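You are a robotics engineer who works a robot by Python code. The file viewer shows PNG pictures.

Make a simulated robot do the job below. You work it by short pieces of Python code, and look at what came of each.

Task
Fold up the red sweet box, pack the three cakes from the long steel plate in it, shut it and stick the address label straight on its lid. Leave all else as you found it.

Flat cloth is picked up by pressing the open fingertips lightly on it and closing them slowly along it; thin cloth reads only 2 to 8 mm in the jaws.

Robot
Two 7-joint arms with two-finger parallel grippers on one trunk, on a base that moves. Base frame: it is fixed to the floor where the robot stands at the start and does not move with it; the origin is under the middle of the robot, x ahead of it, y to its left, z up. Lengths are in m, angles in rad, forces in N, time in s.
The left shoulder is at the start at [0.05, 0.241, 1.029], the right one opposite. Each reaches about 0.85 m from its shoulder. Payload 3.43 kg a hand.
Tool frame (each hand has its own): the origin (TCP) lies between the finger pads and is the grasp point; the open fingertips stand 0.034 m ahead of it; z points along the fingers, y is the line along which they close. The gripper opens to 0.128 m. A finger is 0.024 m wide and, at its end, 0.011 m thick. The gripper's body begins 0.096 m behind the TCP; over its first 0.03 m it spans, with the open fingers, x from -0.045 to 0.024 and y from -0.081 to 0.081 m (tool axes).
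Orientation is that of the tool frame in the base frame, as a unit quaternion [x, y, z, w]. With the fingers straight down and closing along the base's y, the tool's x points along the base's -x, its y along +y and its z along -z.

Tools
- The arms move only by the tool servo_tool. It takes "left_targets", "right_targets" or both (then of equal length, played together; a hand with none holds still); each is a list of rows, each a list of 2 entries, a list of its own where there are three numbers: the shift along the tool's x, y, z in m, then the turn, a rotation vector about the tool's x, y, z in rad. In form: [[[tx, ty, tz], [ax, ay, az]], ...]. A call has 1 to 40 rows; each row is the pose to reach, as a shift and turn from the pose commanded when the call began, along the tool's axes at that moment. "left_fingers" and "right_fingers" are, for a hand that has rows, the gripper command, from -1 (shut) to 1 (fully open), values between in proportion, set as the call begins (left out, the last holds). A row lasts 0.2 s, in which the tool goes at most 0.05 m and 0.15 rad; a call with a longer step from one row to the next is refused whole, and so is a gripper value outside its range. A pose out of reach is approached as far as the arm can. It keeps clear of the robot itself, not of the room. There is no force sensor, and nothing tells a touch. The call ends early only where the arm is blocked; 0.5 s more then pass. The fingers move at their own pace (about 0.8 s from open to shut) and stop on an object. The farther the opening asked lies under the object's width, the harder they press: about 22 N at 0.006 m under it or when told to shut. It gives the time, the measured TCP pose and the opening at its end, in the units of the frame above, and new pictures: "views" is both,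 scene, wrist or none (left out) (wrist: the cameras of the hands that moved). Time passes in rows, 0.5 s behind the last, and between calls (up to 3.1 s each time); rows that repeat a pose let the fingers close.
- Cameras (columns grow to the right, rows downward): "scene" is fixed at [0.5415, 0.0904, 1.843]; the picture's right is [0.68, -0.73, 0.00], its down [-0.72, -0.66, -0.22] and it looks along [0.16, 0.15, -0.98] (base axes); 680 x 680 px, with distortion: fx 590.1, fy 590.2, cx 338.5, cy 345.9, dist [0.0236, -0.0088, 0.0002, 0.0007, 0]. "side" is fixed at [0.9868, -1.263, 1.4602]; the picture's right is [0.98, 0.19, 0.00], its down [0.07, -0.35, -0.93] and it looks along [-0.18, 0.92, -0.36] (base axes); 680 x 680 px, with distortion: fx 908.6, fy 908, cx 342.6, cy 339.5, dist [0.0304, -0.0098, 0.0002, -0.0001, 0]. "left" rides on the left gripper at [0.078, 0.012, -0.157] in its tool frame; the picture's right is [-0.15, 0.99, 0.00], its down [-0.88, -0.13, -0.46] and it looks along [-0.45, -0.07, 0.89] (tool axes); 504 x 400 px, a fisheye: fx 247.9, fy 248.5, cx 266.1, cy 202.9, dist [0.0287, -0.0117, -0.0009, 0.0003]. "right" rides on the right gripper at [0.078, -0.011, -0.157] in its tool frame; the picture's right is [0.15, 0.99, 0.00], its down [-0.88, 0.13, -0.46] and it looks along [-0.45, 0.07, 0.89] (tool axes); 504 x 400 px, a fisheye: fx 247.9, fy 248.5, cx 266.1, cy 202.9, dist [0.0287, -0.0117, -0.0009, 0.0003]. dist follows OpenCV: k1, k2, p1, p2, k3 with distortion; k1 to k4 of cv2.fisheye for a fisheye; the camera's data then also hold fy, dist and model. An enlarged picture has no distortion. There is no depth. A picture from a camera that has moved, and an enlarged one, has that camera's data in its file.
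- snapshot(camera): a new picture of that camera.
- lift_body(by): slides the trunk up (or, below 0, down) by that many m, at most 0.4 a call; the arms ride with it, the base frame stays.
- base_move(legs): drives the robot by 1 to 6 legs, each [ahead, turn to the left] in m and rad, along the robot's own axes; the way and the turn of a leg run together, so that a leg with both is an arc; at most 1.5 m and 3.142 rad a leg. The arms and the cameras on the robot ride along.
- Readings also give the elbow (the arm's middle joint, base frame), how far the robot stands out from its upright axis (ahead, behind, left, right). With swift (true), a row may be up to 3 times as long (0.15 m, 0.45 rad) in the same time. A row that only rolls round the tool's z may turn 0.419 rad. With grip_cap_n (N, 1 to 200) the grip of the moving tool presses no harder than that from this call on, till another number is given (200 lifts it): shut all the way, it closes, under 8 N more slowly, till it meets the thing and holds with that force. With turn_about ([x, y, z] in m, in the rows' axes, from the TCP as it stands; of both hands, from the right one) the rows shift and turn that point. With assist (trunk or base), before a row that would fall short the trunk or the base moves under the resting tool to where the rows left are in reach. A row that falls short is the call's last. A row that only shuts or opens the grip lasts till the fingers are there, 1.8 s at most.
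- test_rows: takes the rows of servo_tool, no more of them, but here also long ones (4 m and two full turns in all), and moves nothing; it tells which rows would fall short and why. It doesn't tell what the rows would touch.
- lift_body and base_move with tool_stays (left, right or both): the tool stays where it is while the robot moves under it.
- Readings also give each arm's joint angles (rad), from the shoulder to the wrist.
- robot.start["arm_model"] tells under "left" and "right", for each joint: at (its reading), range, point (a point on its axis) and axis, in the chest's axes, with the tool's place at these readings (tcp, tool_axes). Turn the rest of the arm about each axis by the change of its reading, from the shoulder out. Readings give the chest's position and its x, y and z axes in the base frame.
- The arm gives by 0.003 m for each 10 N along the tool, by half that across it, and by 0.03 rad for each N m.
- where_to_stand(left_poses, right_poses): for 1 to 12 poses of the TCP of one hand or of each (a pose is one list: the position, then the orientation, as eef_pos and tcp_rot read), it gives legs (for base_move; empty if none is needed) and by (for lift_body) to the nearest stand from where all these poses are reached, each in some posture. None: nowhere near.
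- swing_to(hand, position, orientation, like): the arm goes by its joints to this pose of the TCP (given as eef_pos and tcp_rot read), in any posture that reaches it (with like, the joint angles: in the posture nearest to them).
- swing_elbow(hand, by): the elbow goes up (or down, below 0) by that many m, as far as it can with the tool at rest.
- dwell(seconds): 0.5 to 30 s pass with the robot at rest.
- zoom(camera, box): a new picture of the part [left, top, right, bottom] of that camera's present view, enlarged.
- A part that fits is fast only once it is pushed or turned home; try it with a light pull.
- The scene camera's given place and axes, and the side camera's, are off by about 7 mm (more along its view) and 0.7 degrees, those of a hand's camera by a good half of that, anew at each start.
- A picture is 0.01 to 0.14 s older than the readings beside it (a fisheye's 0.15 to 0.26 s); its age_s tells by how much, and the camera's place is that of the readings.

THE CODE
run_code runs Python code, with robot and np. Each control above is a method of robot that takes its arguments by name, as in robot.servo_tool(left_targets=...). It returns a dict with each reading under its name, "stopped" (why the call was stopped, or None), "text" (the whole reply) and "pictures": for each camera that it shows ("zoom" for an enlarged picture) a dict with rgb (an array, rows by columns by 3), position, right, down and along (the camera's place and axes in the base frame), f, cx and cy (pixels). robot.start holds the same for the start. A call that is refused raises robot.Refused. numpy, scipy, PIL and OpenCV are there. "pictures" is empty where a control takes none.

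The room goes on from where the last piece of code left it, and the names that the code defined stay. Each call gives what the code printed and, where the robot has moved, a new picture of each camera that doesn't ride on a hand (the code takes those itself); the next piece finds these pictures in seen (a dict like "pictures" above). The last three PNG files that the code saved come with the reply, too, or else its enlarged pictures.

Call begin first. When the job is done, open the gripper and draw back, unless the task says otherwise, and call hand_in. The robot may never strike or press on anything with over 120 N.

Request:
begin()

```text
The code runs in /workdir/runs/start0.
time: 0.0
left_eef_pos: [0.3826, 0.3166, 1.0759]
left_tcp_rot: [-0.001, 1.0, -0.001, 0.0]
left_grip_width: 0.1279
left_joint angles: [-0.267, 2.346, 0.691, 1.649, 2.351, -1.752, 0.536]
left_elbow: [0.1238, 0.4547, 1.2447]
right_eef_pos: [0.5005, -0.082, 0.9972]
right_tcp_rot: [0.0, 1.0, 0.0, 0.0]
right_grip_width: 0.1279
right_joint angles: [1.84, 0.271, -1.302, 1.229, -1.426, 1.972, -2.119]
right_elbow: [0.3396, -0.3078, 1.1132]
trunk travel left (down, up): [-0.2, 0.201]
robot x, y, heading: [0.0001, 0.0007, 0.002]
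stands out: [0.548, 0.28, 0.528, 0.375]
chest position: [-0.0002, 0.0005, 1.0276]
chest axes: [[1.0, 0.0, 0.0], [0.0, 1.0, 0.0], [0.0, 0.0, 1.0]]
at 0 s; pictures: scene, side
```

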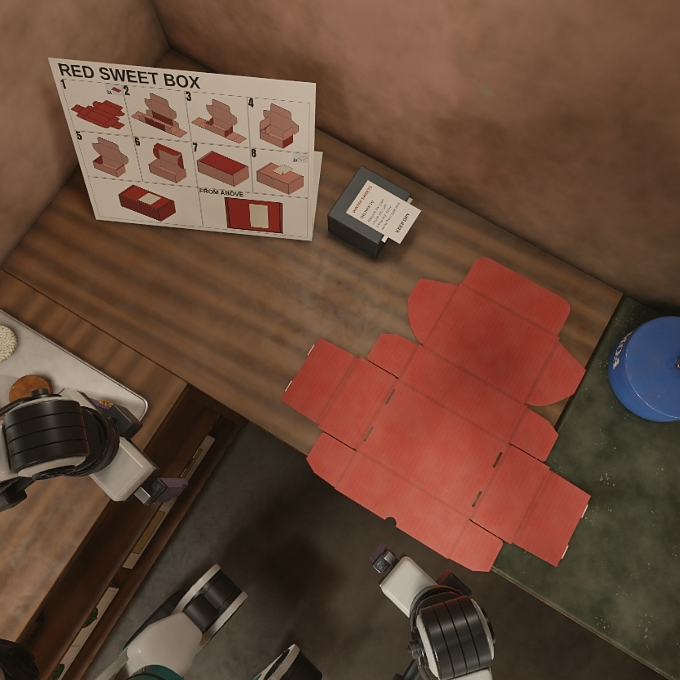

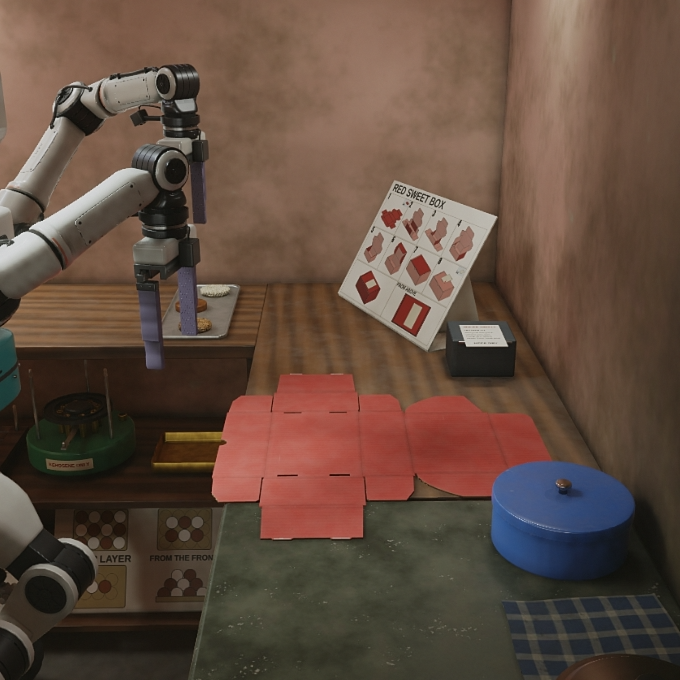

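```python
from PIL import Image
def save(p,name):
    Image.fromarray(p['rgb']).save(name)
r=robot.zoom(camera='scene',box=[45,50,195,200]); save(r['pictures']['zoom'],'a.png')
r=robot.zoom(camera='scene',box=[180,65,330,215]); save(r['pictures']['zoom'],'b.png')
r=robot.zoom(camera='scene',box=[95,130,325,260]); save(r['pictures']['zoom'],'c.png')
print(r['text']); print({k:v for k,v in r['pictures']['zoom'].items() if k!='rgb'})
print(robot.start.keys())
print(robot.start['arm_model'])
```

```text
2.97 times; it has an f, cx and cy of its own
{'position': array([0.5415, 0.0904, 1.843 ]), 'right': array([ 0.6795, -0.7336,  0.    ]), 'down': array([-0.7158, -0.663 , -0.2192]), 'along': array([ 0.1608,  0.149 , -0.9757]), 'f': 1750.6, 'cx': 719.8, 'cy': 786.2, 'age_s': 0.048}
dict_keys(['stopped', 'text', 'time', 'left_eef_pos', 'left_tcp_rot', 'left_grip_width', 'left_joint angles', 'left_elbow', 'right_eef_pos', 'right_tcp_rot', 'right_grip_width', 'right_joint angles', 'right_elbow', 'trunk travel left (down, up)', 'robot x, y, heading', 'stands out', 'chest position', 'chest axes', 'pictures', 'arm_model'])
{'left': {'at': [-0.26791, 2.34642, 0.69132, 1.64899, 2.35043, -1.75301, 0.53529], 'range': [[-1.15192, 2.96706], [-0.40143, 2.56563], [-2.56563, 2.56563], [0.03491, 2.51327], [-2.86234, 2.86234], [-2.00713, 2.00713], [-3.00197, 3.00197]], 'point': [[0.05, 0.1767, 0.0], [0.05, 0.2411, 0.0], [0.0672, 0.3076, 0.0628], [0.1247, 0.4536, 0.214], [0.211, 0.419, 0.2453], [0.3837, 0.3169, 0.2823], [0.3837, 0.3169, 0.2273]], 'axis': [[0.0, -1.0, 0.0], [0.9643, 0.0, -0.2647], [-0.1853, -0.714, -0.6752], [0.4693, 0.5394, -0.6992], [-0.8463, 0.5008, -0.1817], [-0.5092, -0.8606, -0.0002], [-0.0006, 0.0001, 1.0]], 'slides': [False, False, False, False, False, False, False], 'tcp':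 [0.3838, 0.3169, 0.0463], 'tool_axes': [[-1.0, -0.001, -0.0006], [-0.001, 1.0, -0.0001], [0.0006, -0.0001, -1.0]]}, 'right': {'at': [1.83975, 0.27018, -1.30236, 1.22819, -1.42646, 1.97275, -2.11848], 'range': [[-1.15192, 2.96706], [-0.40143, 2.56563], [-2.56563, 2.56563], [0.03491, 2.51327], [-2.86234, 2.86234], [-2.00713, 2.00713], [-3.00197, 3.00197]], 'point': [[0.05, -0.1768, 0.0], [0.05, -0.2412, 0.0], [0.1364, -0.266, 0.0238], [0.3416, -0.3053, 0.0859], [0.4039, -0.2411, 0.1261], [0.5017, -0.0809, 0.2059], [0.5017, -0.0809, 0.1509]], 'axis': [[0.0, -1.0, 0.0], [0.2657, 0.0, -0.9641], [0.9291, -0.2668, 0.256], [-0.3244, -0.2557, 0.9107], [0.4794, 0.7855, 0.3913], [-0.8536, 0.5209, 0.0001], [0.0, 0.0001, -1.0]], 'slides': [False, False, False, False, False, False, False], 'tcp': [0.5017, -0.0809, -0.0301], 'tool_axes': [[-1.0, 0.0002, 0.0], [0.0002, 1.0, 0.0001], [0.0, 0.0001, -1.0]]}}
at 0 s; pictures: a.png, b.png, c.png
```

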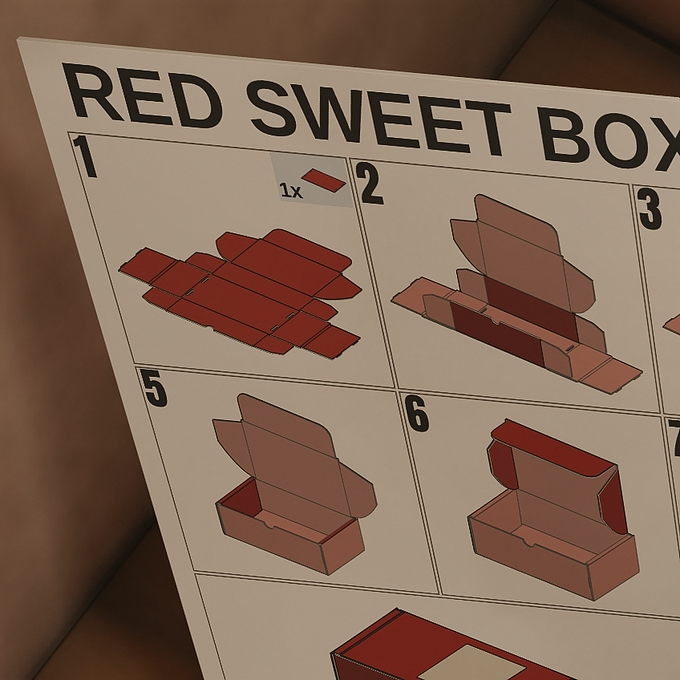

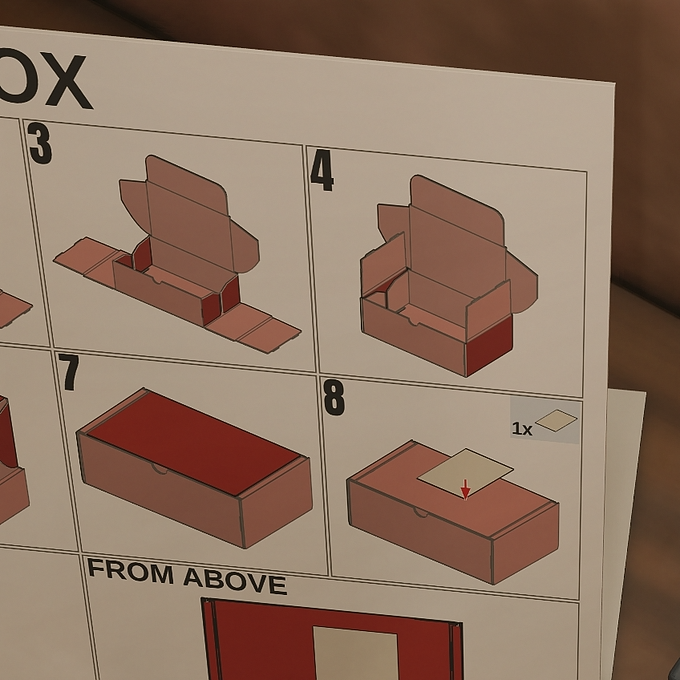

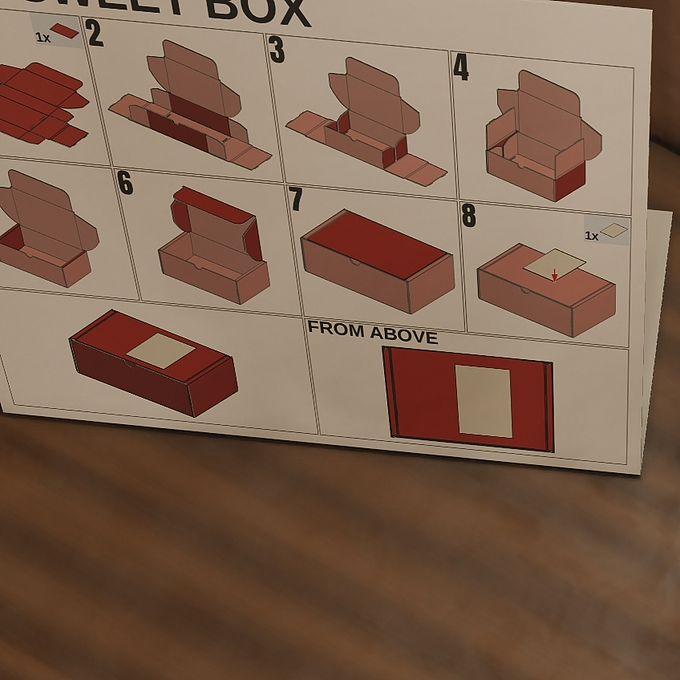

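```python
r=robot.zoom(camera='scene',box=[270,245,610,585]); save(r['pictures']['zoom'],'a.png')
r=robot.zoom(camera='scene',box=[315,155,430,270]); save(r['pictures']['zoom'],'b.png')
r=robot.zoom(camera='scene',box=[195,150,310,265]); save(r['pictures']['zoom'],'c.png')
```

```text
at 0 s; pictures: a.png, b.png, c.png
```

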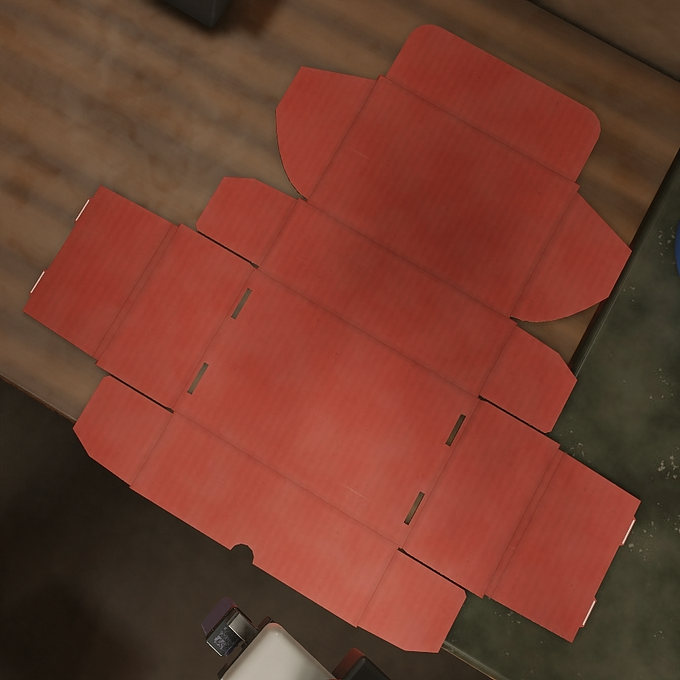

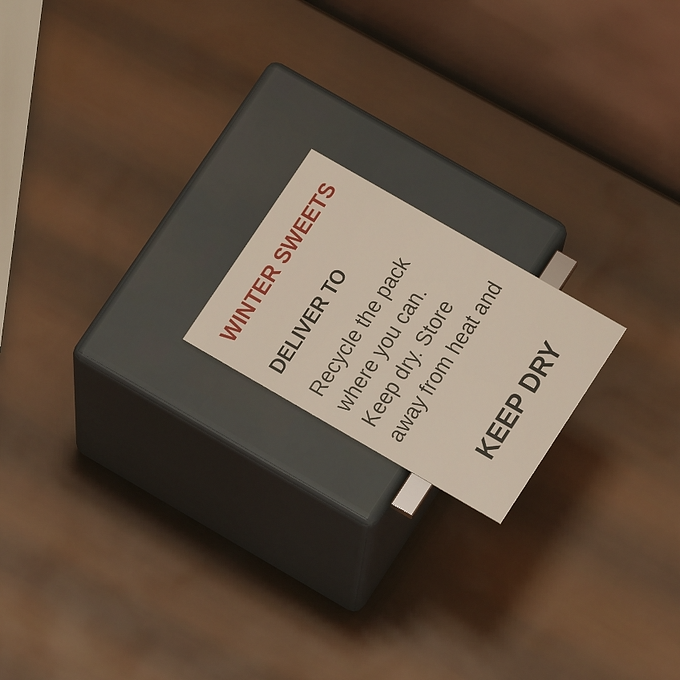

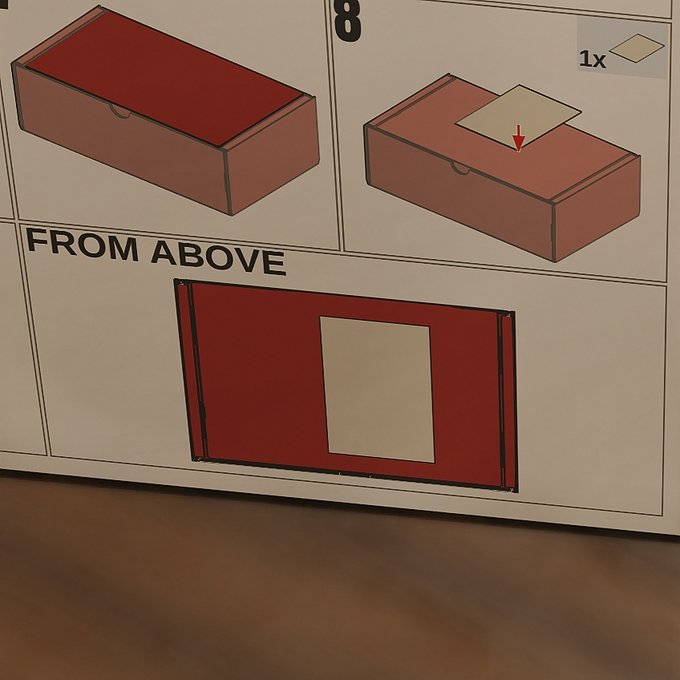

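```python
r=robot.zoom(camera='side',box=[200,280,570,650]); save(r['pictures']['zoom'],'a.png')
r=robot.zoom(camera='side',box=[420,280,540,400]); save(r['pictures']['zoom'],'b.png')
r=robot.zoom(camera='side',box=[140,250,260,370]); save(r['pictures']['zoom'],'c.png')
```

```text
at 0 s; pictures: a.png, b.png, c.png
```

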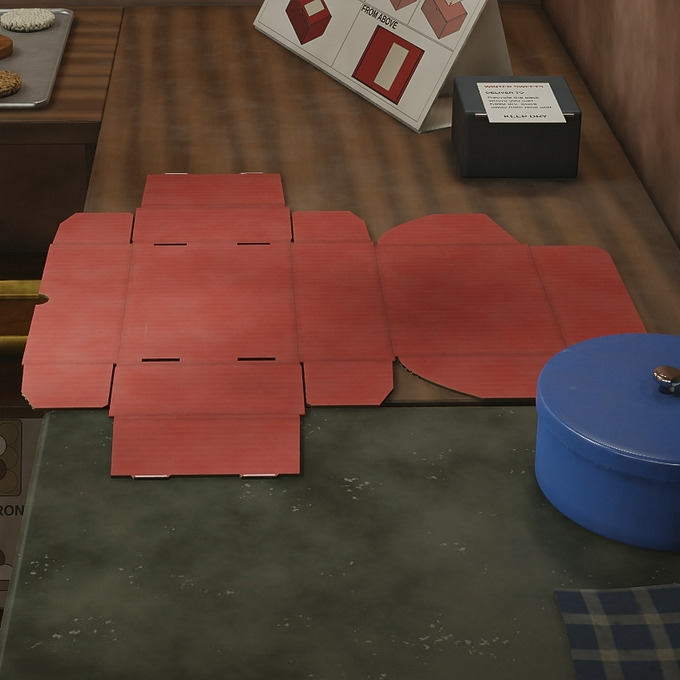

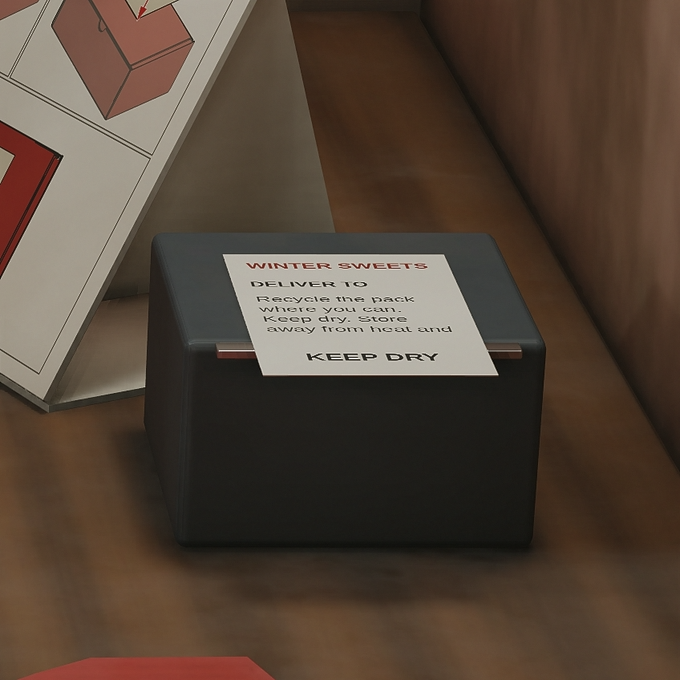

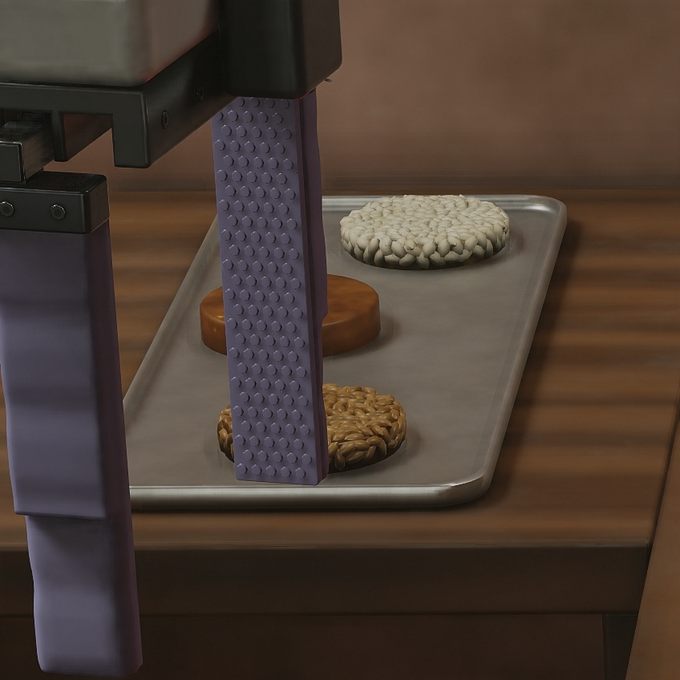

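```python
r=robot.snapshot(camera='left'); save(r['pictures']['left'],'a.png'); print({k:v for k,v in r['pictures']['left'].items() if k!='rgb'})
r=robot.snapshot(camera='right'); save(r['pictures']['right'],'b.png'); print({k:v for k,v in r['pictures']['right'].items() if k!='rgb'})
print({k:v for k,v in robot.start['pictures']['scene'].items() if k!='rgb'})
print({k:v for k,v in robot.start['pictures']['side'].items() if k!='rgb'})
```

```text
{'position': array([0.306 , 0.3275, 1.2318]), 'right': array([0.1452, 0.9894, 0.    ]), 'down': array([ 0.8806, -0.1292,  0.4558]), 'along': array([ 0.451 , -0.0662, -0.8901]), 'f': 247.9, 'cx': 266.1, 'cy': 202.9, 'fy': 248.5, 'dist': array([ 0.0287, -0.0117, -0.0009,  0.0003]), 'model': 'fisheye', 'age_s': 0.242}
{'position': array([ 0.4237, -0.0931,  1.156 ]), 'right': array([-1.460e-01,  9.893e-01, -1.000e-04]), 'down': array([0.8808, 0.1301, 0.4554]), 'along': array([ 0.4505,  0.0664, -0.8903]), 'f': 247.9, 'cx': 266.1, 'cy': 202.9, 'fy': 248.5, 'dist': array([ 0.0287, -0.0117, -0.0009,  0.0003]), 'model': 'fisheye', 'age_s': 0.16}
{'position': array([0.5415, 0.0904, 1.843 ]), 'right': array([ 0.6795, -0.7336,  0.    ]), 'down': array([-0.7158, -0.663 , -0.2192]), 'along': array([ 0.1608,  0.149 , -0.9757]), 'f': 590.1, 'cx': 338.5, 'cy': 345.9, 'fy': 590.2, 'dist': array([ 0.0236, -0.0088,  0.0002,  0.0007,  0.    ]), 'model': 'radial', 'age_s': 0.048}
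{'position': array([ 0.9868, -1.263 ,  1.4602]), 'right': array([0.9812, 0.1927, 0.    ]), 'down': array([ 0.0691, -0.3517, -0.9335]), 'along': array([-0.1799,  0.916 , -0.3585]), 'f': 908.6, 'cx': 342.6, 'cy': 339.5, 'fy': 908.0, 'dist': array([ 0.0304, -0.0098,  0.0002, -0.0001,  0.    ]), 'model': 'radial', 'age_s': 0.052}
at 0 s; pictures: a.png, b.png
```

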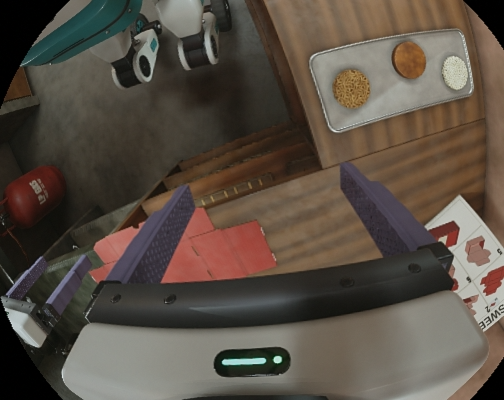

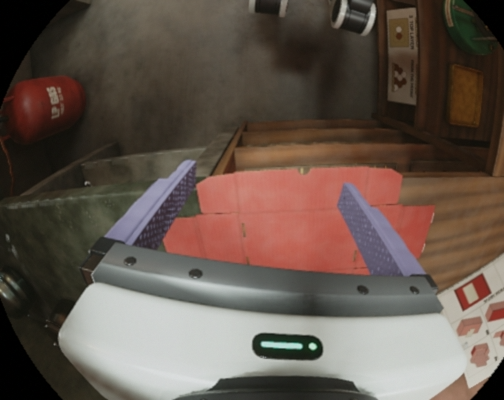

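```python
import cv2
from scipy.spatial.transform import Rotation as Rot
np.set_printoptions(precision=4,suppress=True,linewidth=160)
def Kof(p): return np.array([[p['f'],0,p['cx']],[0,p.get('fy',p['f']),p['cy']],[0,0,1.]])
def Rof(p): return np.array([p['right'],p['down'],p['along']])
def ray(p,uv):
    uv=np.array(uv,float).reshape(-1,1,2); K=Kof(p)
    m=p.get('model')
    if m=='fisheye': n=cv2.fisheye.undistortPoints(uv,K,np.array(p['dist']))
    elif m=='radial': n=cv2.undistortPoints(uv,K,np.array(p['dist']))
    else: n=cv2.undistortPoints(uv,K,None)
    n=n.reshape(-1,2); d=np.c_[n,np.ones(len(n))]@Rof(p)
    d/=np.linalg.norm(d,axis=1,keepdims=True)
    return d if len(d)>1 else d[0]
def proj(p,X):
    X=np.array(X,float).reshape(-1,3); c=(X-p['position'])@Rof(p).T
    m=p.get('model');K=Kof(p)
    if m=='fisheye': u,_=cv2.fisheye.projectPoints(c.reshape(-1,1,3),np.zeros(3),np.zeros(3),K,np.array(p['dist']))
    else: u,_=cv2.projectPoints(c,np.zeros(3),np.zeros(3),K,np.array(p['dist']) if m=='radial' else None)
    u=u.reshape(-1,2); return u if len(u)>1 else u[0]
def onz(p,uv,z):
    d=np.atleast_2d(ray(p,uv)); t=(z-p['position'][2])/d[:,2]; X=p['position']+d*t[:,None]
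    return X if len(X)>1 else X[0]
def tri(*obs):
    A=np.zeros((3,3));b=np.zeros(3);L=[]
    for p,uv in obs:
        d=ray(p,uv);M=np.eye(3)-np.outer(d,d);A+=M;b+=M@p['position'];L.append((M,p['position']))
    X=np.linalg.solve(A,b); return X,[round(float(np.linalg.norm(M@(X-o))),4) for M,o in L]
def zoom(cam,box,name=None):
    p=robot.zoom(camera=cam,box=[int(b) for b in box])['pictures']['zoom']
    if name: save(p,name)
    return p
def snap(cam,name=None):
    p=robot.snapshot(camera=cam)['pictures'][cam]
    if name: save(p,name)
    return p
zs=zoom('scene',[270,245,610,585]); zd=zoom('side',[200,280,570,650])
pairs={'Linner_back':((103,186),(281,174)),'Linner_front':((24,312),(146,175)),'Rinner_front':((573,641),(111,474)),'Rinner_back':((640,502),(300,473)),
'slotLb':((242,303),(254,243)),'slotLf':((198,378),(170,244)),'slotRb':((456,430),(256,359)),'slotRf':((414,508),(160,360)),'dustL':((302,67),(484,214))}
for k,(a,b) in pairs.items(): print(k,tri((zs,a),(zd,b)))
```

```text
Linner_back (array([0.7038, 0.2852, 0.7858]), [0.0014, 0.0014])
Linner_front (array([0.5699, 0.2574, 0.7853]), [0.0026, 0.0026])
Rinner_front (array([ 0.6847, -0.2765,  0.7865]), [0.002, 0.002])
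Rinner_back (array([ 0.8156, -0.2482,  0.7856]), [0.0004, 0.0004])
slotLb (array([0.7094, 0.1196, 0.7861]), [0.0018, 0.0018])
slotLf (array([0.633 , 0.1037, 0.7854]), [0.0019, 0.0019])
slotRb (array([ 0.7535, -0.0926,  0.7858]), [0.0016, 0.0016])
slotRf (array([ 0.6775, -0.1083,  0.7852]), [0.0017, 0.0017])
dustL (array([0.9145, 0.2267, 0.7859]), [0.0014, 0.0014])
at 0 s; pictures: 013_zoom.png, 014_zoom.png
```

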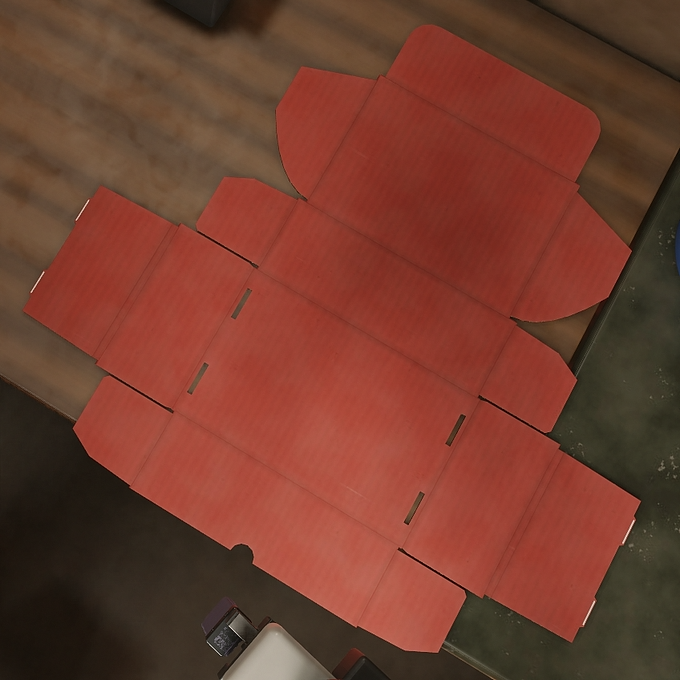

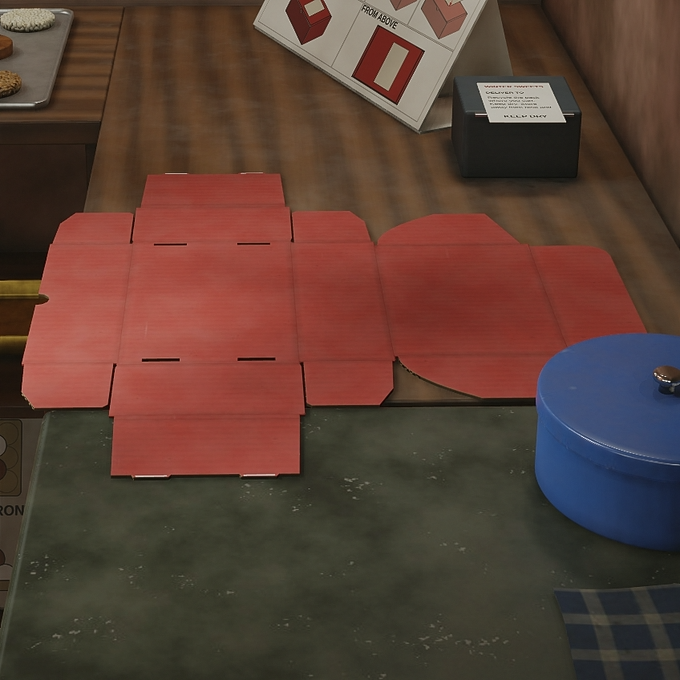

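```python
def rect(p,o,ang,ext,res,z,grid=0.05):
    # picture: up = +u (box depth), left = +v
    u0,u1,v0,v1=ext
    us=np.arange(u1,u0,-res); vs=np.arange(v1,v0,-res)
    U,V=np.meshgrid(us,vs,indexing='ij')
    c,s=np.cos(ang),np.sin(ang)
    X=np.stack([o[0]+c*U-s*V,o[1]+s*U+c*V,np.full_like(U,z)],-1).reshape(-1,3)
    cc=(X-p['position'])@Rof(p).T
    x=cc[:,0]/cc[:,2];y=cc[:,1]/cc[:,2]
    m=p.get('model')
    if m=='radial':
        k=p['dist'];r2=x*x+y*y;f=1+k[0]*r2+k[1]*r2*r2
        x,y=x*f+2*k[2]*x*y+k[3]*(r2+2*x*x),y*f+k[2]*(r2+2*y*y)+2*k[3]*x*y
    elif m=='fisheye':
        k=p['dist'];r=np.hypot(x,y)+1e-9;t=np.arctan(r);td=t*(1+k[0]*t**2+k[1]*t**4+k[2]*t**6+k[3]*t**8);x,y=x*td/r,y*td/r
    mx=(x*p['f']+p['cx']).reshape(U.shape).astype(np.float32);my=(y*p.get('fy',p['f'])+p['cy']).reshape(U.shape).astype(np.float32)
    im=cv2.remap(p['rgb'],mx,my,cv2.INTER_CUBIC)
    if grid:
        for g in np.arange(np.ceil(u0/grid)*grid,u1,grid):
            r=int(round((u1-g)/res)); cv2.line(im,(0,r),(12,r),(255,255,0),1); cv2.putText(im,'%d'%round(g*1000),(14,r+4),0,0.35,(255,255,0),1)
        for g in np.arange(np.ceil(v0/grid)*grid,v1,grid):
            r=int(round((v1-g)/res)); cv2.line(im,(r,0),(r,12),(255,255,0),1); cv2.putText(im,'%d'%round(g*1000),(r-10,24),0,0.35,(255,255,0),1)
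    return im
ZT=0.7855
S=onz(zs,[(242,303),(198,378),(456,430),(414,508)],ZT); print(S)
O=S.mean(0); d=(S[0]+S[1]-S[2]-S[3]); ang=np.arctan2(d[1],d[0])-np.pi/2; print(O,np.degrees(ang))
im=rect(zs,O,ang,(-0.2,0.4,-0.3,0.3),0.0006,ZT); Image.fromarray(im).save('a.png')
im=rect(seen['scene'] if 'seen' in dir() and seen else robot.start['pictures']['scene'],O,ang,(-0.6,0.6,-0.6,0.9),0.0015,ZT,0.1); Image.fromarray(im).save('b.png')
```

```text
[[ 0.7112  0.1201  0.7855]
 [ 0.6348  0.1042  0.7855]
 [ 0.7551 -0.0923  0.7855]
 [ 0.6791 -0.1078  0.7855]]
[0.6951 0.0061 0.7855] 11.74353400395236
at 0 s; pictures: a.png, b.png
```

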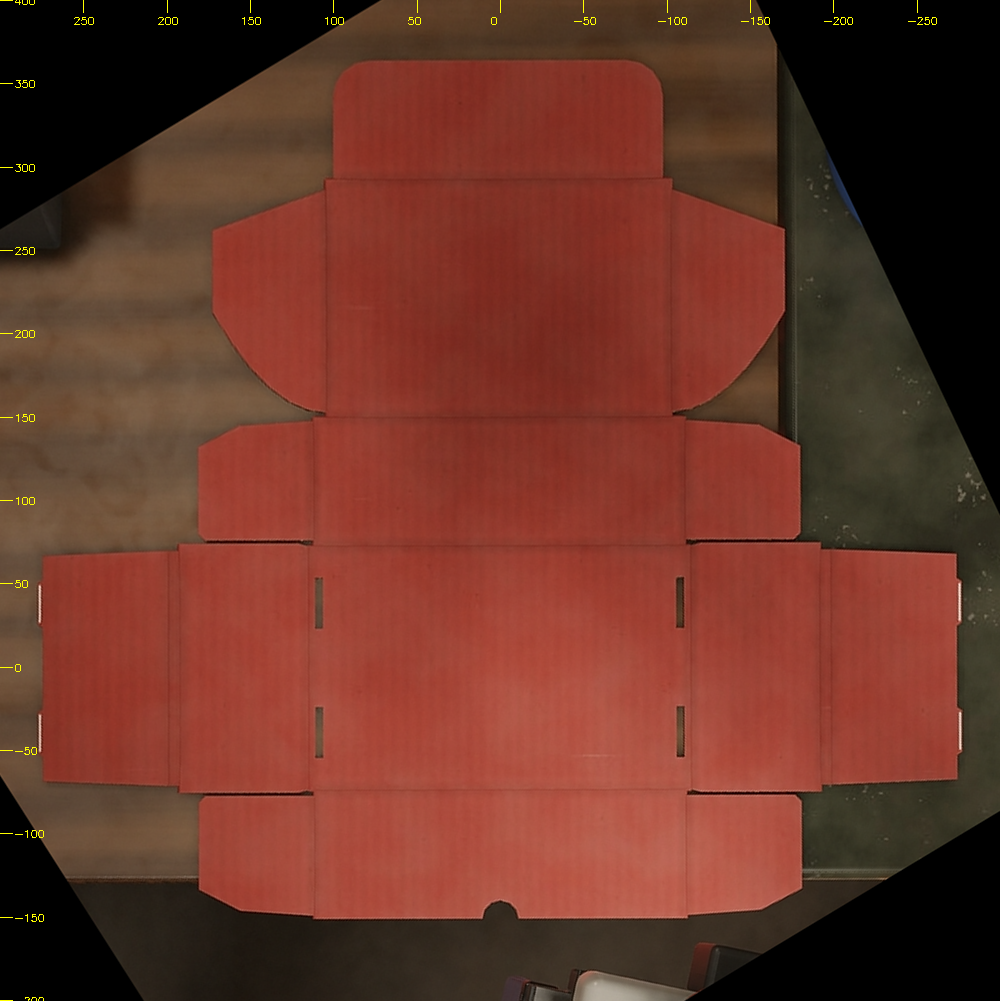

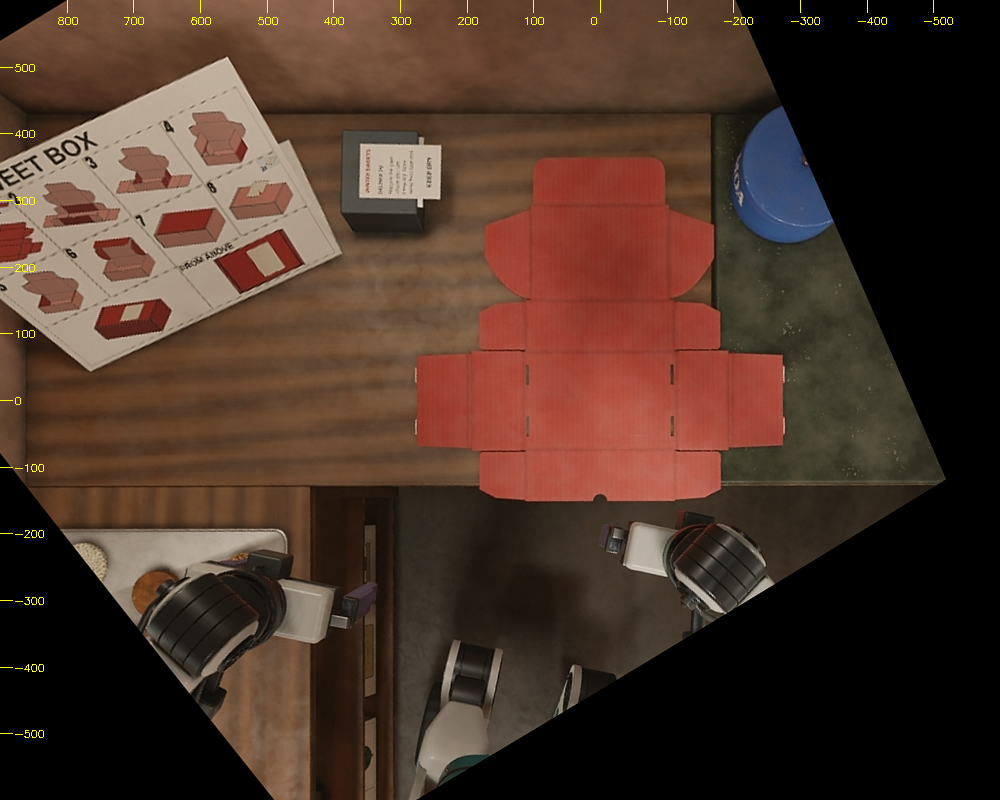

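```python
import time
zoom('side',[0,340,340,680],'a.png')
zoom('scene',[0,380,300,680],'b.png')
zoom('side',[200,450,320,570],'c.png')
print(robot.start['text'])
```

```text
time: 0.0
left_eef_pos: [0.3826, 0.3166, 1.0759]
left_tcp_rot: [-0.001, 1.0, -0.001, 0.0]
left_grip_width: 0.1279
left_joint angles: [-0.267, 2.346, 0.691, 1.649, 2.351, -1.752, 0.536]
left_elbow: [0.1238, 0.4547, 1.2447]
right_eef_pos: [0.5005, -0.082, 0.9972]
right_tcp_rot: [0.0, 1.0, 0.0, 0.0]
right_grip_width: 0.1279
right_joint angles: [1.84, 0.271, -1.302, 1.229, -1.426, 1.972, -2.119]
right_elbow: [0.3396, -0.3078, 1.1132]
trunk travel left (down, up): [-0.2, 0.201]
robot x, y, heading: [0.0001, 0.0007, 0.002]
stands out: [0.548, 0.28, 0.528, 0.375]
chest position: [-0.0002, 0.0005, 1.0276]
chest axes: [[1.0, 0.0, 0.0], [0.0, 1.0, 0.0], [0.0, 0.0, 1.0]]
at 0 s; pictures: a.png, b.png, c.png
```

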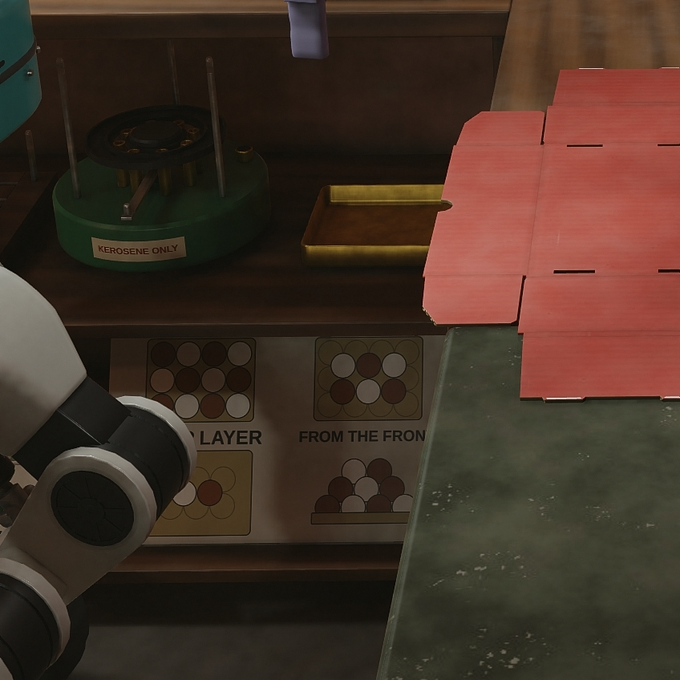

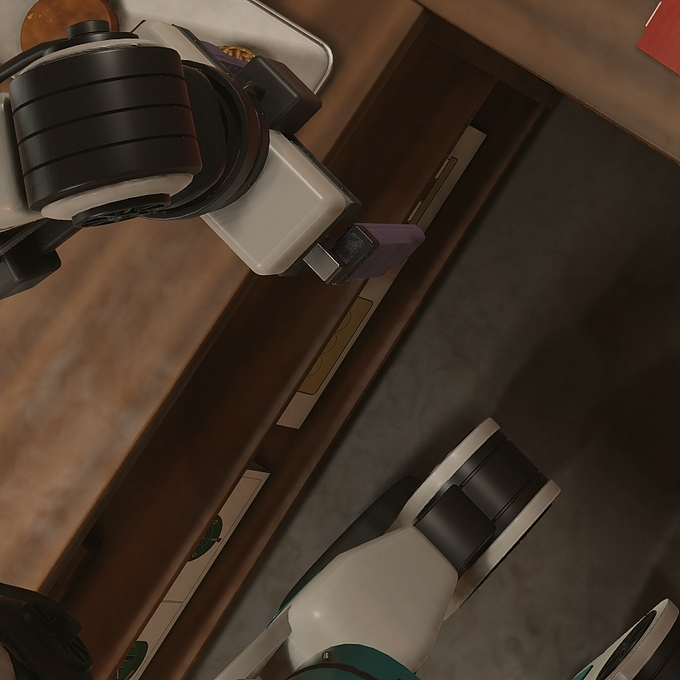

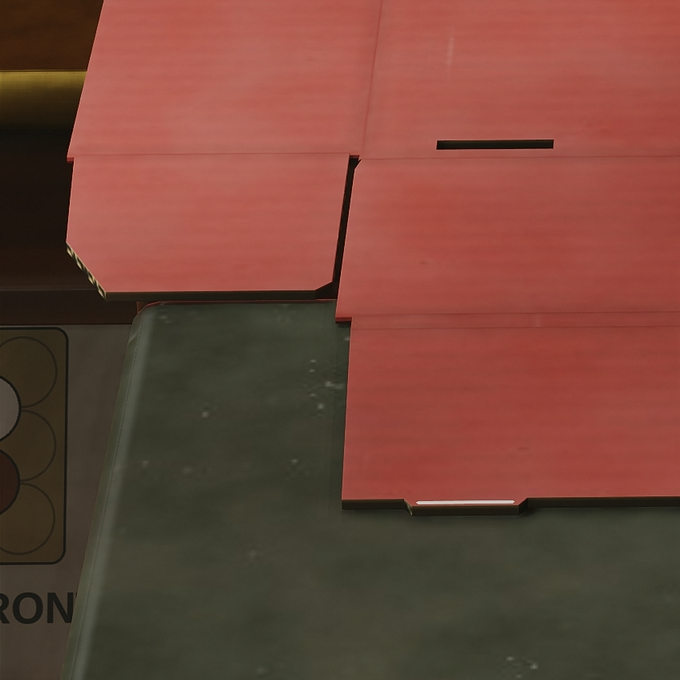

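```python
A0=ang; O0=O.copy()
RT=Rot.from_euler('z',A0).as_matrix()
OT=np.array([O0[0],O0[1],0.])
def T2W(p): return OT+np.array(p,float)@RT.T
def W2T(p): return (np.array(p,float)-OT)@RT
sc=robot.start['pictures']['scene']; sd=robot.start['pictures']['side']
for k,a,b in [('Lknee',(218,590),(62,565)),('Rknee',(295,668),(55,592))]:
    X,e=tri((sc,a),(sd,b)); print(k,X,W2T(X),e)
z1=robot.zoom(camera='scene',box=[315,155,430,270])['pictures']['zoom']; z2=robot.zoom(camera='side',box=[420,280,540,400])['pictures']['zoom']
for k,a,b in [('lab1',(311,149),(453,253)),('lab2',(183,340),(222,253)),('lab3',(500,523),(262,376)),('lab4',(627,328),(498,375)),('bar1',(392,505),(218,350)),('bar2',(576,262),(522,350)),('d1',(76,352),(153,236)),('d2',(275,62),(490,233))]:
    X,e=tri((z1,a),(z2,b)); print(k,X,W2T(X),e)
pl=robot.snapshot(camera='left')['pictures']['left']
for k,a,b in [('c1',(352,88),(195,325)),('c2',(409,60),(191,304)),('c3',(456,72),(215,290))]:
    X,e=tri((pl,a),(sd,b)); print(k,X,W2T(X),e)
save(pl,'a.png')
```

```text
Lknee [0.1637 0.1208 0.4017] [-0.497   0.2205  0.4017] [0.0103, 0.0103]
Rknee [ 0.2297 -0.0905  0.5065] [-0.4753  0.0001  0.5065] [0.0275, 0.0275]
lab1 [0.967  0.4122 0.8582] [0.3489 0.3423 0.8582] [0.0001, 0.0001]
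lab2 [0.8913 0.3973 0.8588] [0.2718 0.3431 0.8588] [0.0017, 0.0017]
lab3 [0.9126 0.2874 0.8578] [0.2702 0.2312 0.8578] [0.0018, 0.0018]
lab4 [0.9864 0.301  0.8585] [0.3452 0.2295 0.8585] [0.0015, 0.0015]
bar1 [0.8962 0.3159 0.8546] [0.26   0.2624 0.8546] [0.0016, 0.0016]
bar2 [0.9931 0.3271 0.8575] [0.3571 0.2537 0.8575] [0.0011, 0.0011]
d1 [0.8667 0.4193 0.8557] [0.2521 0.3697 0.8557] [0.0023, 0.0023]
d2 [0.9801 0.4401 0.8571] [0.3674 0.367  0.8571] [0.0014, 0.0014]
c1 [0.3244 0.477  0.7895] [-0.2671  0.5366  0.7895] [0.0024, 0.0024]
c2 [0.2726 0.596  0.7941] [-0.2936  0.6636  0.7941] [0.0026, 0.0026]
c3 [0.2885 0.7179 0.7904] [-0.2532  0.7797  0.7904] [0.0027, 0.0027]
at 0 s; pictures: a.png
```

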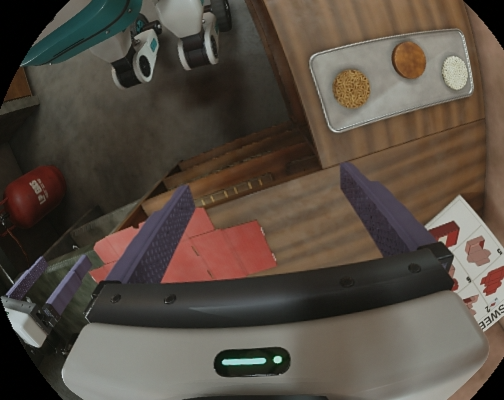

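```python
zoom('left',[60,0,300,160],'a.png')
AM=robot.start['arm_model']
def fk_all(hand,q):
    m=AM[hand]; R=np.eye(3); t=np.zeros(3); P=[];Ax=[]
    for i in range(7):
        p=np.array(m['point'][i]);a=np.array(m['axis'][i]);a=a/np.linalg.norm(a)
        P.append(R@p+t);Ax.append(R@a)
        Ri=Rot.from_rotvec(a*(q[i]-m['at'][i])).as_matrix()
        t=R@(p-Ri@p)+t; R=R@Ri
    return R@np.array(m['tcp'])+t, R@np.array(m['tool_axes']).T, np.array(P),np.array(Ax)
for h in ['left','right']:
    p,R,P,Ax=fk_all(h,np.zeros(7)); print(h,p,R,P,Ax,sep='\n')
    p,R,P,Ax=fk_all(h,robot.start[h+'_joint angles']); print(p+robot.start['chest position'],robot.start[h+'_eef_pos'])
```

```text
left
[ 0.0499  0.2411 -0.8461]
[[-1.     -0.0001 -0.    ]
 [-0.0001  1.      0.    ]
 [ 0.      0.     -1.    ]]
[[ 0.05    0.1767  0.    ]
 [ 0.05    0.2411  0.    ]
 [ 0.05    0.241  -0.0931]
 [ 0.07    0.241  -0.3101]
 [ 0.05    0.2411 -0.4061]
 [ 0.0499  0.2411 -0.6101]
 [ 0.0499  0.2411 -0.6651]]
[[ 0.     -1.      0.    ]
 [ 1.      0.      0.    ]
 [ 0.      0.      1.    ]
 [ 0.0001 -1.      0.    ]
 [ 0.0001  0.      1.    ]
 [ 0.0001 -1.     -0.    ]
 [ 0.     -0.      1.    ]]
[0.3837 0.3173 1.0741] [0.3826, 0.3166, 1.0759]
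right
[ 0.05   -0.2411 -0.846 ]
[[-1.      0.     -0.0002]
 [ 0.      1.      0.0001]
 [ 0.0002  0.0001 -1.    ]]
[[ 0.05   -0.1768  0.    ]
 [ 0.05   -0.2412  0.    ]
 [ 0.05   -0.2412 -0.093 ]
 [ 0.07   -0.2412 -0.31  ]
 [ 0.05   -0.2412 -0.4061]
 [ 0.05   -0.2411 -0.61  ]
 [ 0.05   -0.2411 -0.665 ]]
[[ 0.     -1.      0.    ]
 [-1.      0.      0.    ]
 [-0.0001  0.0001 -1.    ]
 [-0.0001 -1.     -0.0001]
 [-0.0002  0.0001 -1.    ]
 [-0.0001 -1.     -0.0001]
 [-0.0002  0.0001 -1.    ]]
[ 0.5015 -0.0804  0.9977] [0.5005, -0.082, 0.9972]
at 0 s; pictures: a.png
```

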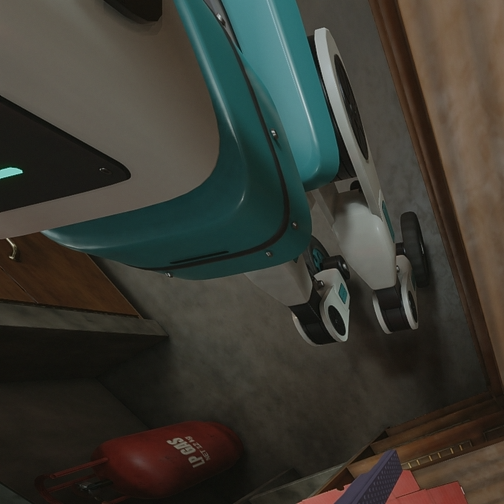

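```python
def simlegs(legs,s=(0,0,0)):
    x,y,h=s
    for d,a in legs:
        for i in range(50):
            h+=a/100; x+=d/50*np.cos(h); y+=d/50*np.sin(h); h+=a/100
    return x,y,h
legs=[[0.09,-0.5],[0.12,0],[0,0.5+A0]]
x,y,h=simlegs(legs); print(W2T([x,y,0]),np.degrees(h-A0))
r=robot.base_move(legs=legs); print(r['text'])
ST=r
print(W2T([*r['robot x, y, heading'][:2],0]),np.degrees(r['robot x, y, heading'][2]-A0))
```

```text
[-0.5104  0.0186  0.    ] -5.247915224414803e-14
time: 4.8
left_eef_pos: [0.5009, 0.3101, 1.0754]
left_tcp_rot: [-0.104, 0.995, 0.001, 0.0]
left_grip_width: 0.1279
left_joint angles: [-0.269, 2.347, 0.691, 1.648, 2.351, -1.754, 0.534]
left_elbow: [0.2217, 0.3894, 1.2433]
right_eef_pos: [0.6996, -0.0548, 0.9977]
right_tcp_rot: [-0.103, 0.995, 0.001, 0.0]
right_grip_width: 0.1279
right_joint angles: [1.84, 0.271, -1.302, 1.229, -1.426, 1.972, -2.119]
right_elbow: [0.5866, -0.3076, 1.1141]
trunk travel left (down, up): [-0.2, 0.201]
robot x, y, heading: [0.1899, -0.0813, 0.205]
stands out: [0.548, 0.28, 0.528, 0.376]
chest position: [0.1917, -0.0796, 1.029]
chest axes: [[0.9786, 0.2058, 0.0], [-0.2058, 0.9786, -0.0001], [0.0, 0.0001, 1.0]]
[-0.5124  0.0173  0.    ] 0.002100796229515316
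at 5 s; pictures: scene, side
```

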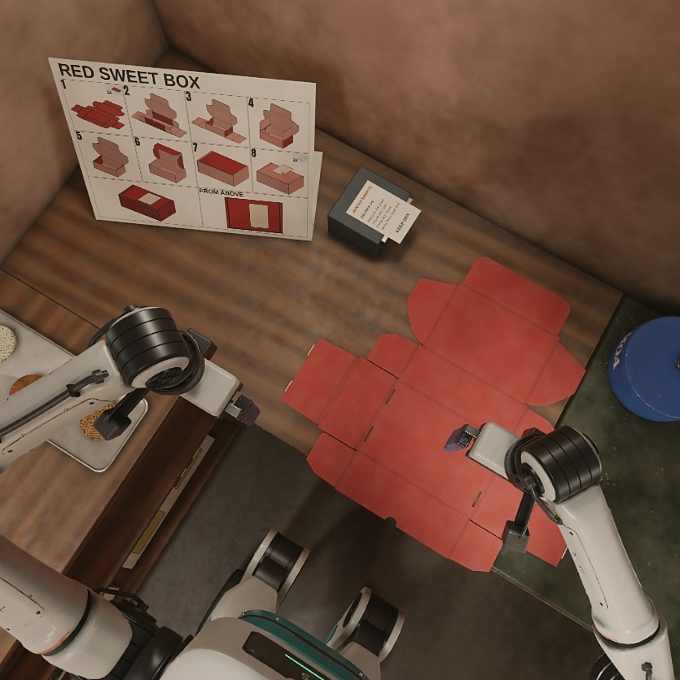

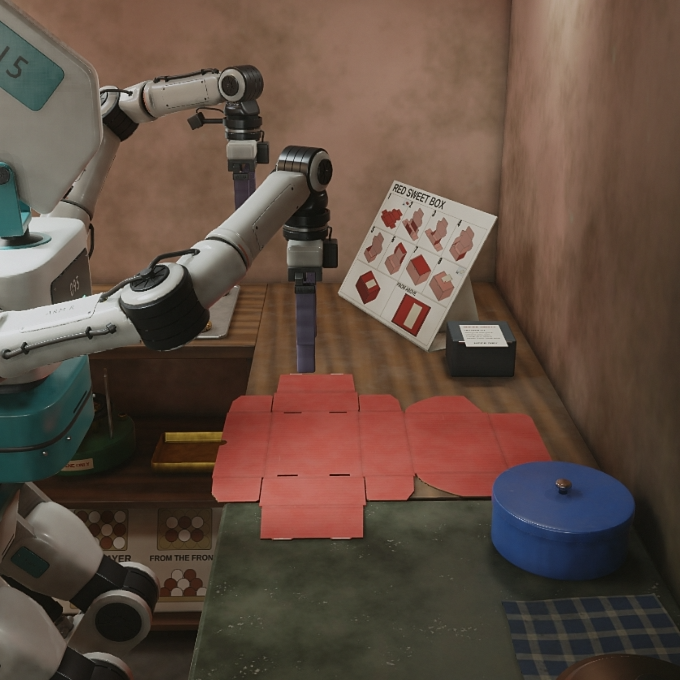

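```python
HS=['left','right']
def unit(a): a=np.array(a,float); return a/np.linalg.norm(a)
def ori(z,y):
    z=unit(z); y=np.array(y,float); y=unit(y-z*(y@z)); return np.array([np.cross(y,z),y,z]).T
def rot(ax,deg): return Rot.from_rotvec(unit(ax)*np.radians(deg)).as_matrix()
DOWN=ori([0,0,-1],[0,1,0])
def meas(h,r=None):
    r=r or ST
    return W2T(r[h+'_eef_pos']), RT.T@Rot.from_quat(r[h+'_tcp_rot']).as_matrix()
CMD={h:meas(h) for h in HS}
def sync(hs=HS):
    for h in ([hs] if isinstance(hs,str) else hs): CMD[h]=meas(h)
TIP=0.034
def tip(p,R,off=(0,0,TIP)): return (np.array(p,float)-R@np.array(off,float),R)
def status():
    for h in HS:
        p,R=meas(h); cp,cR=CMD[h]
        print(h,'tip',(p+R[:,2]*TIP)*1000//0.1/10,'err',np.round((p+R[:,2]*TIP-cp-cR[:,2]*TIP)*1000,1),'rerr',np.round(np.degrees(Rot.from_matrix(R@cR.T).as_rotvec()),1),'w',ST[h+'_grip_width'],'q',np.round(ST[h+'_joint angles'],2))
    print('chest',W2T(ST['chest position']),'t',ST['time'])
def interp(a,b,s):
    rv=Rot.from_matrix(a[1].T@b[1]).as_rotvec()
    return (a[0]+(b[0]-a[0])*s, a[1]@Rot.from_rotvec(rv*s).as_matrix())
def dist(a,b): return np.linalg.norm(a[0]-b[0]),Rot.from_matrix(a[1].T@b[1]).magnitude()
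def plan(L,R,v,w):
    W={h:x for h,x in (('left',L),('right',R)) if x is not None}
    for h in W:
        if isinstance(W[h],tuple): W[h]=[W[h]]
    n=max(len(x) for x in W.values())
    for h in W: W[h]=[CMD[h]]+[(np.array(p,float),Rm) for p,Rm in W[h]]+[(np.array(W[h][-1][0],float),W[h][-1][1])]*(n-len(W[h]))
    out={h:[] for h in W}
    for i in range(n):
        k=1
        for h in W:
            d,a=dist(W[h][i],W[h][i+1]); k=max(k,int(np.ceil(d/v-1e-6)),int(np.ceil(a/w-1e-6)))
        for h in W: out[h]+=[interp(W[h][i],W[h][i+1],(j+1)/k) for j in range(k)]
    return out
def torows(h,ps):
    p0,R0=CMD[h]
    return [[[float(x) for x in R0.T@(p-p0)],[float(x) for x in Rot.from_matrix(R0.T@Rm).as_rotvec()]] for p,Rm in ps]
def fv(wd): return float(np.clip(wd/0.064-1,-1,1))
def go(L=None,R=None,lw=None,rw=None,v=0.03,w=0.12,cap=None,quiet=False):
    global ST
    if L is None and lw is not None: L=[CMD['left']]
    if R is None and rw is not None: R=[CMD['right']]
    out=plan(L,R,v,w); n=len(next(iter(out.values())))
    i=0
    while i<n:
        j=min(n,i+40)
        # keep each call's turn under pi
        for h in out:
            acc=0;prev=CMD[h]
            for k in range(i,j):
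                acc+=dist(prev,out[h][k])[1]; prev=out[h][k]
                if acc>2.8: j=k;break
        kw={h+'_targets':torows(h,out[h][i:j]) for h in out}
        if lw is not None: kw['left_fingers']=fv(lw)
        if rw is not None: kw['right_fingers']=fv(rw)
        if cap: kw['grip_cap_n']=cap
        ST=robot.servo_tool(**kw)
        for h in out: CMD[h]=out[h][j-1]
        if ST['stopped'] or 'short' in ST['text']:
            print('STOP',ST['stopped']); print(ST['text']); status(); raise RuntimeError('stopped')
        i=j
    if not quiet: status()
def test(L=None,R=None):
    out=plan(L,R,10,10)
    r=robot.test_rows(**{h+'_targets':torows(h,out[h]) for h in out}); print(r['text']); return r
def rel(h,d): return (CMD[h][0]+np.array(d,float),CMD[h][1])
# box model (mm)
def mir(P): return [(a,-b) for a,b in P]
PAN={}
PAN['base']=(None,None,None,[(-73.5,-114.5),(73.5,-114.5),(73.5,114.5),(-73.5,114.5)])
PAN['F']=('base',(-73.5,0),(0,1,0),[(-73.5,-112),(-73.5,112),(-151,112),(-151,-112)])
PAN['B']=('base',(73.5,0),(0,-1,0),[(73.5,-112),(73.5,112),(150.5,112),(150.5,-112)])
PAN['lid']=('B',(150.5,0),(0,-1,0),[(150.5,-104),(150.5,104),(293,104),(293,-104)])
PAN['tuck']=('lid',(293,0),(0,-1,0),[(293,-99),(293,99),(345,99),(358,93),(364,78),(364,-78),(358,-93),(345,-99)])
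for s,sg in (('L',1),('R',-1)):
    f=(lambda P:P) if sg>0 else mir
    PAN['Fe'+s]=('F',(0,112*sg),(sg,0,0),f([(-76.5,112),(-76.5,177),(-80,181),(-133,181),(-146,156),(-149,112)]))
    PAN['Be'+s]=('B',(0,112*sg),(sg,0,0),f([(76.5,112),(76.5,177),(80,181),(133,181),(146,156),(149,112)]))
    PAN['S'+s]=('base',(0,114.5*sg),(sg,0,0),f([(-74.5,114.5),(74.5,114.5),(74.5,192.5),(-74.5,192.5)]))
    PAN['P'+s]=('S'+s,(0,192.5*sg),(sg,0,0),f([(-71,192.5),(71,192.5),(71,199),(-71,199)]))
    PAN['I'+s]=('P'+s,(0,199*sg),(sg,0,0),f([(-70.5,199),(70.5,199),(67.5,274),(-67.5,274)]))
    PAN['D'+s]=('lid',(0,104*sg),(sg,0,0),f([(153,104),(156,118),(168,139),(188,157),(213,172),(262,172),(286,104)]))
BOX={'pose':[0,0,0],'z':0.7855,'a':{}}
def panelT(name,B):
    par,pt,ax,_=PAN[name]
    if par is None:
        return B.get('R',np.eye(3))@rot([0,0,1],B['pose'][2]),np.array([B['pose'][0]/1000,B['pose'][1]/1000,B['z']])
    Rp,tp=panelT(par,B); Ri=rot(ax,B['a'].get(name,0)); c=np.array([pt[0],pt[1],-1.4])/1000
    return Rp@Ri, Rp@(c-Ri@c)+tp
def ppt(name,uv,B=None,z=0):
    Rm,t=panelT(name,B or BOX); uv=np.atleast_2d(np.array(uv,float)); X=np.c_[uv,np.full(len(uv),z)]/1000@Rm.T+t
    return X if len(X)>1 else X[0]
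def overlay(p,B=None,names=None,gain=1.3,col=(0,255,255)):
    im=np.clip(p['rgb'].astype(float)*gain,0,255).astype(np.uint8).copy()
    for n in names or PAN:
        X=ppt(n,PAN[n][3],B); X=np.concatenate([np.linspace(X[i],X[(i+1)%len(X)],6) for i in range(len(X))])
        cv2.polylines(im,[np.round(proj(p,T2W(X))*8).astype(np.int32)],True,col,1,cv2.LINE_AA,3)
    return im
def look(ov=True,b1=(270,245,610,585),b2=(200,240,570,610),gain=1.3):
    global zs,zd
    zs=zoom('scene',b1); zd=zoom('side',b2)
    for p,n in ((zs,'a.png'),(zd,'b.png')):
        Image.fromarray(overlay(p,gain=gain) if ov else np.clip(p['rgb']*gain,0,255).astype(np.uint8)).save(n)
look()
status()
zoom('side',[230,140,400,390],'c.png')
```

```text
left tip [-128.3  337.2 1041.4] err [-0.  0.  0.] rerr [0. 0. 0.] w 0.1279 q [-0.27  2.35  0.69  1.65  2.35 -1.75  0.53]
right tip [ -8.  -60.5 963.7] err [0. 0. 0.] rerr [0. 0. 0.] w 0.1279 q [ 1.84  0.27 -1.3   1.23 -1.43  1.97 -2.12]
chest [-0.5103  0.0186  1.029 ] t 4.8
at 5 s; pictures: a.png, b.png, c.png
```

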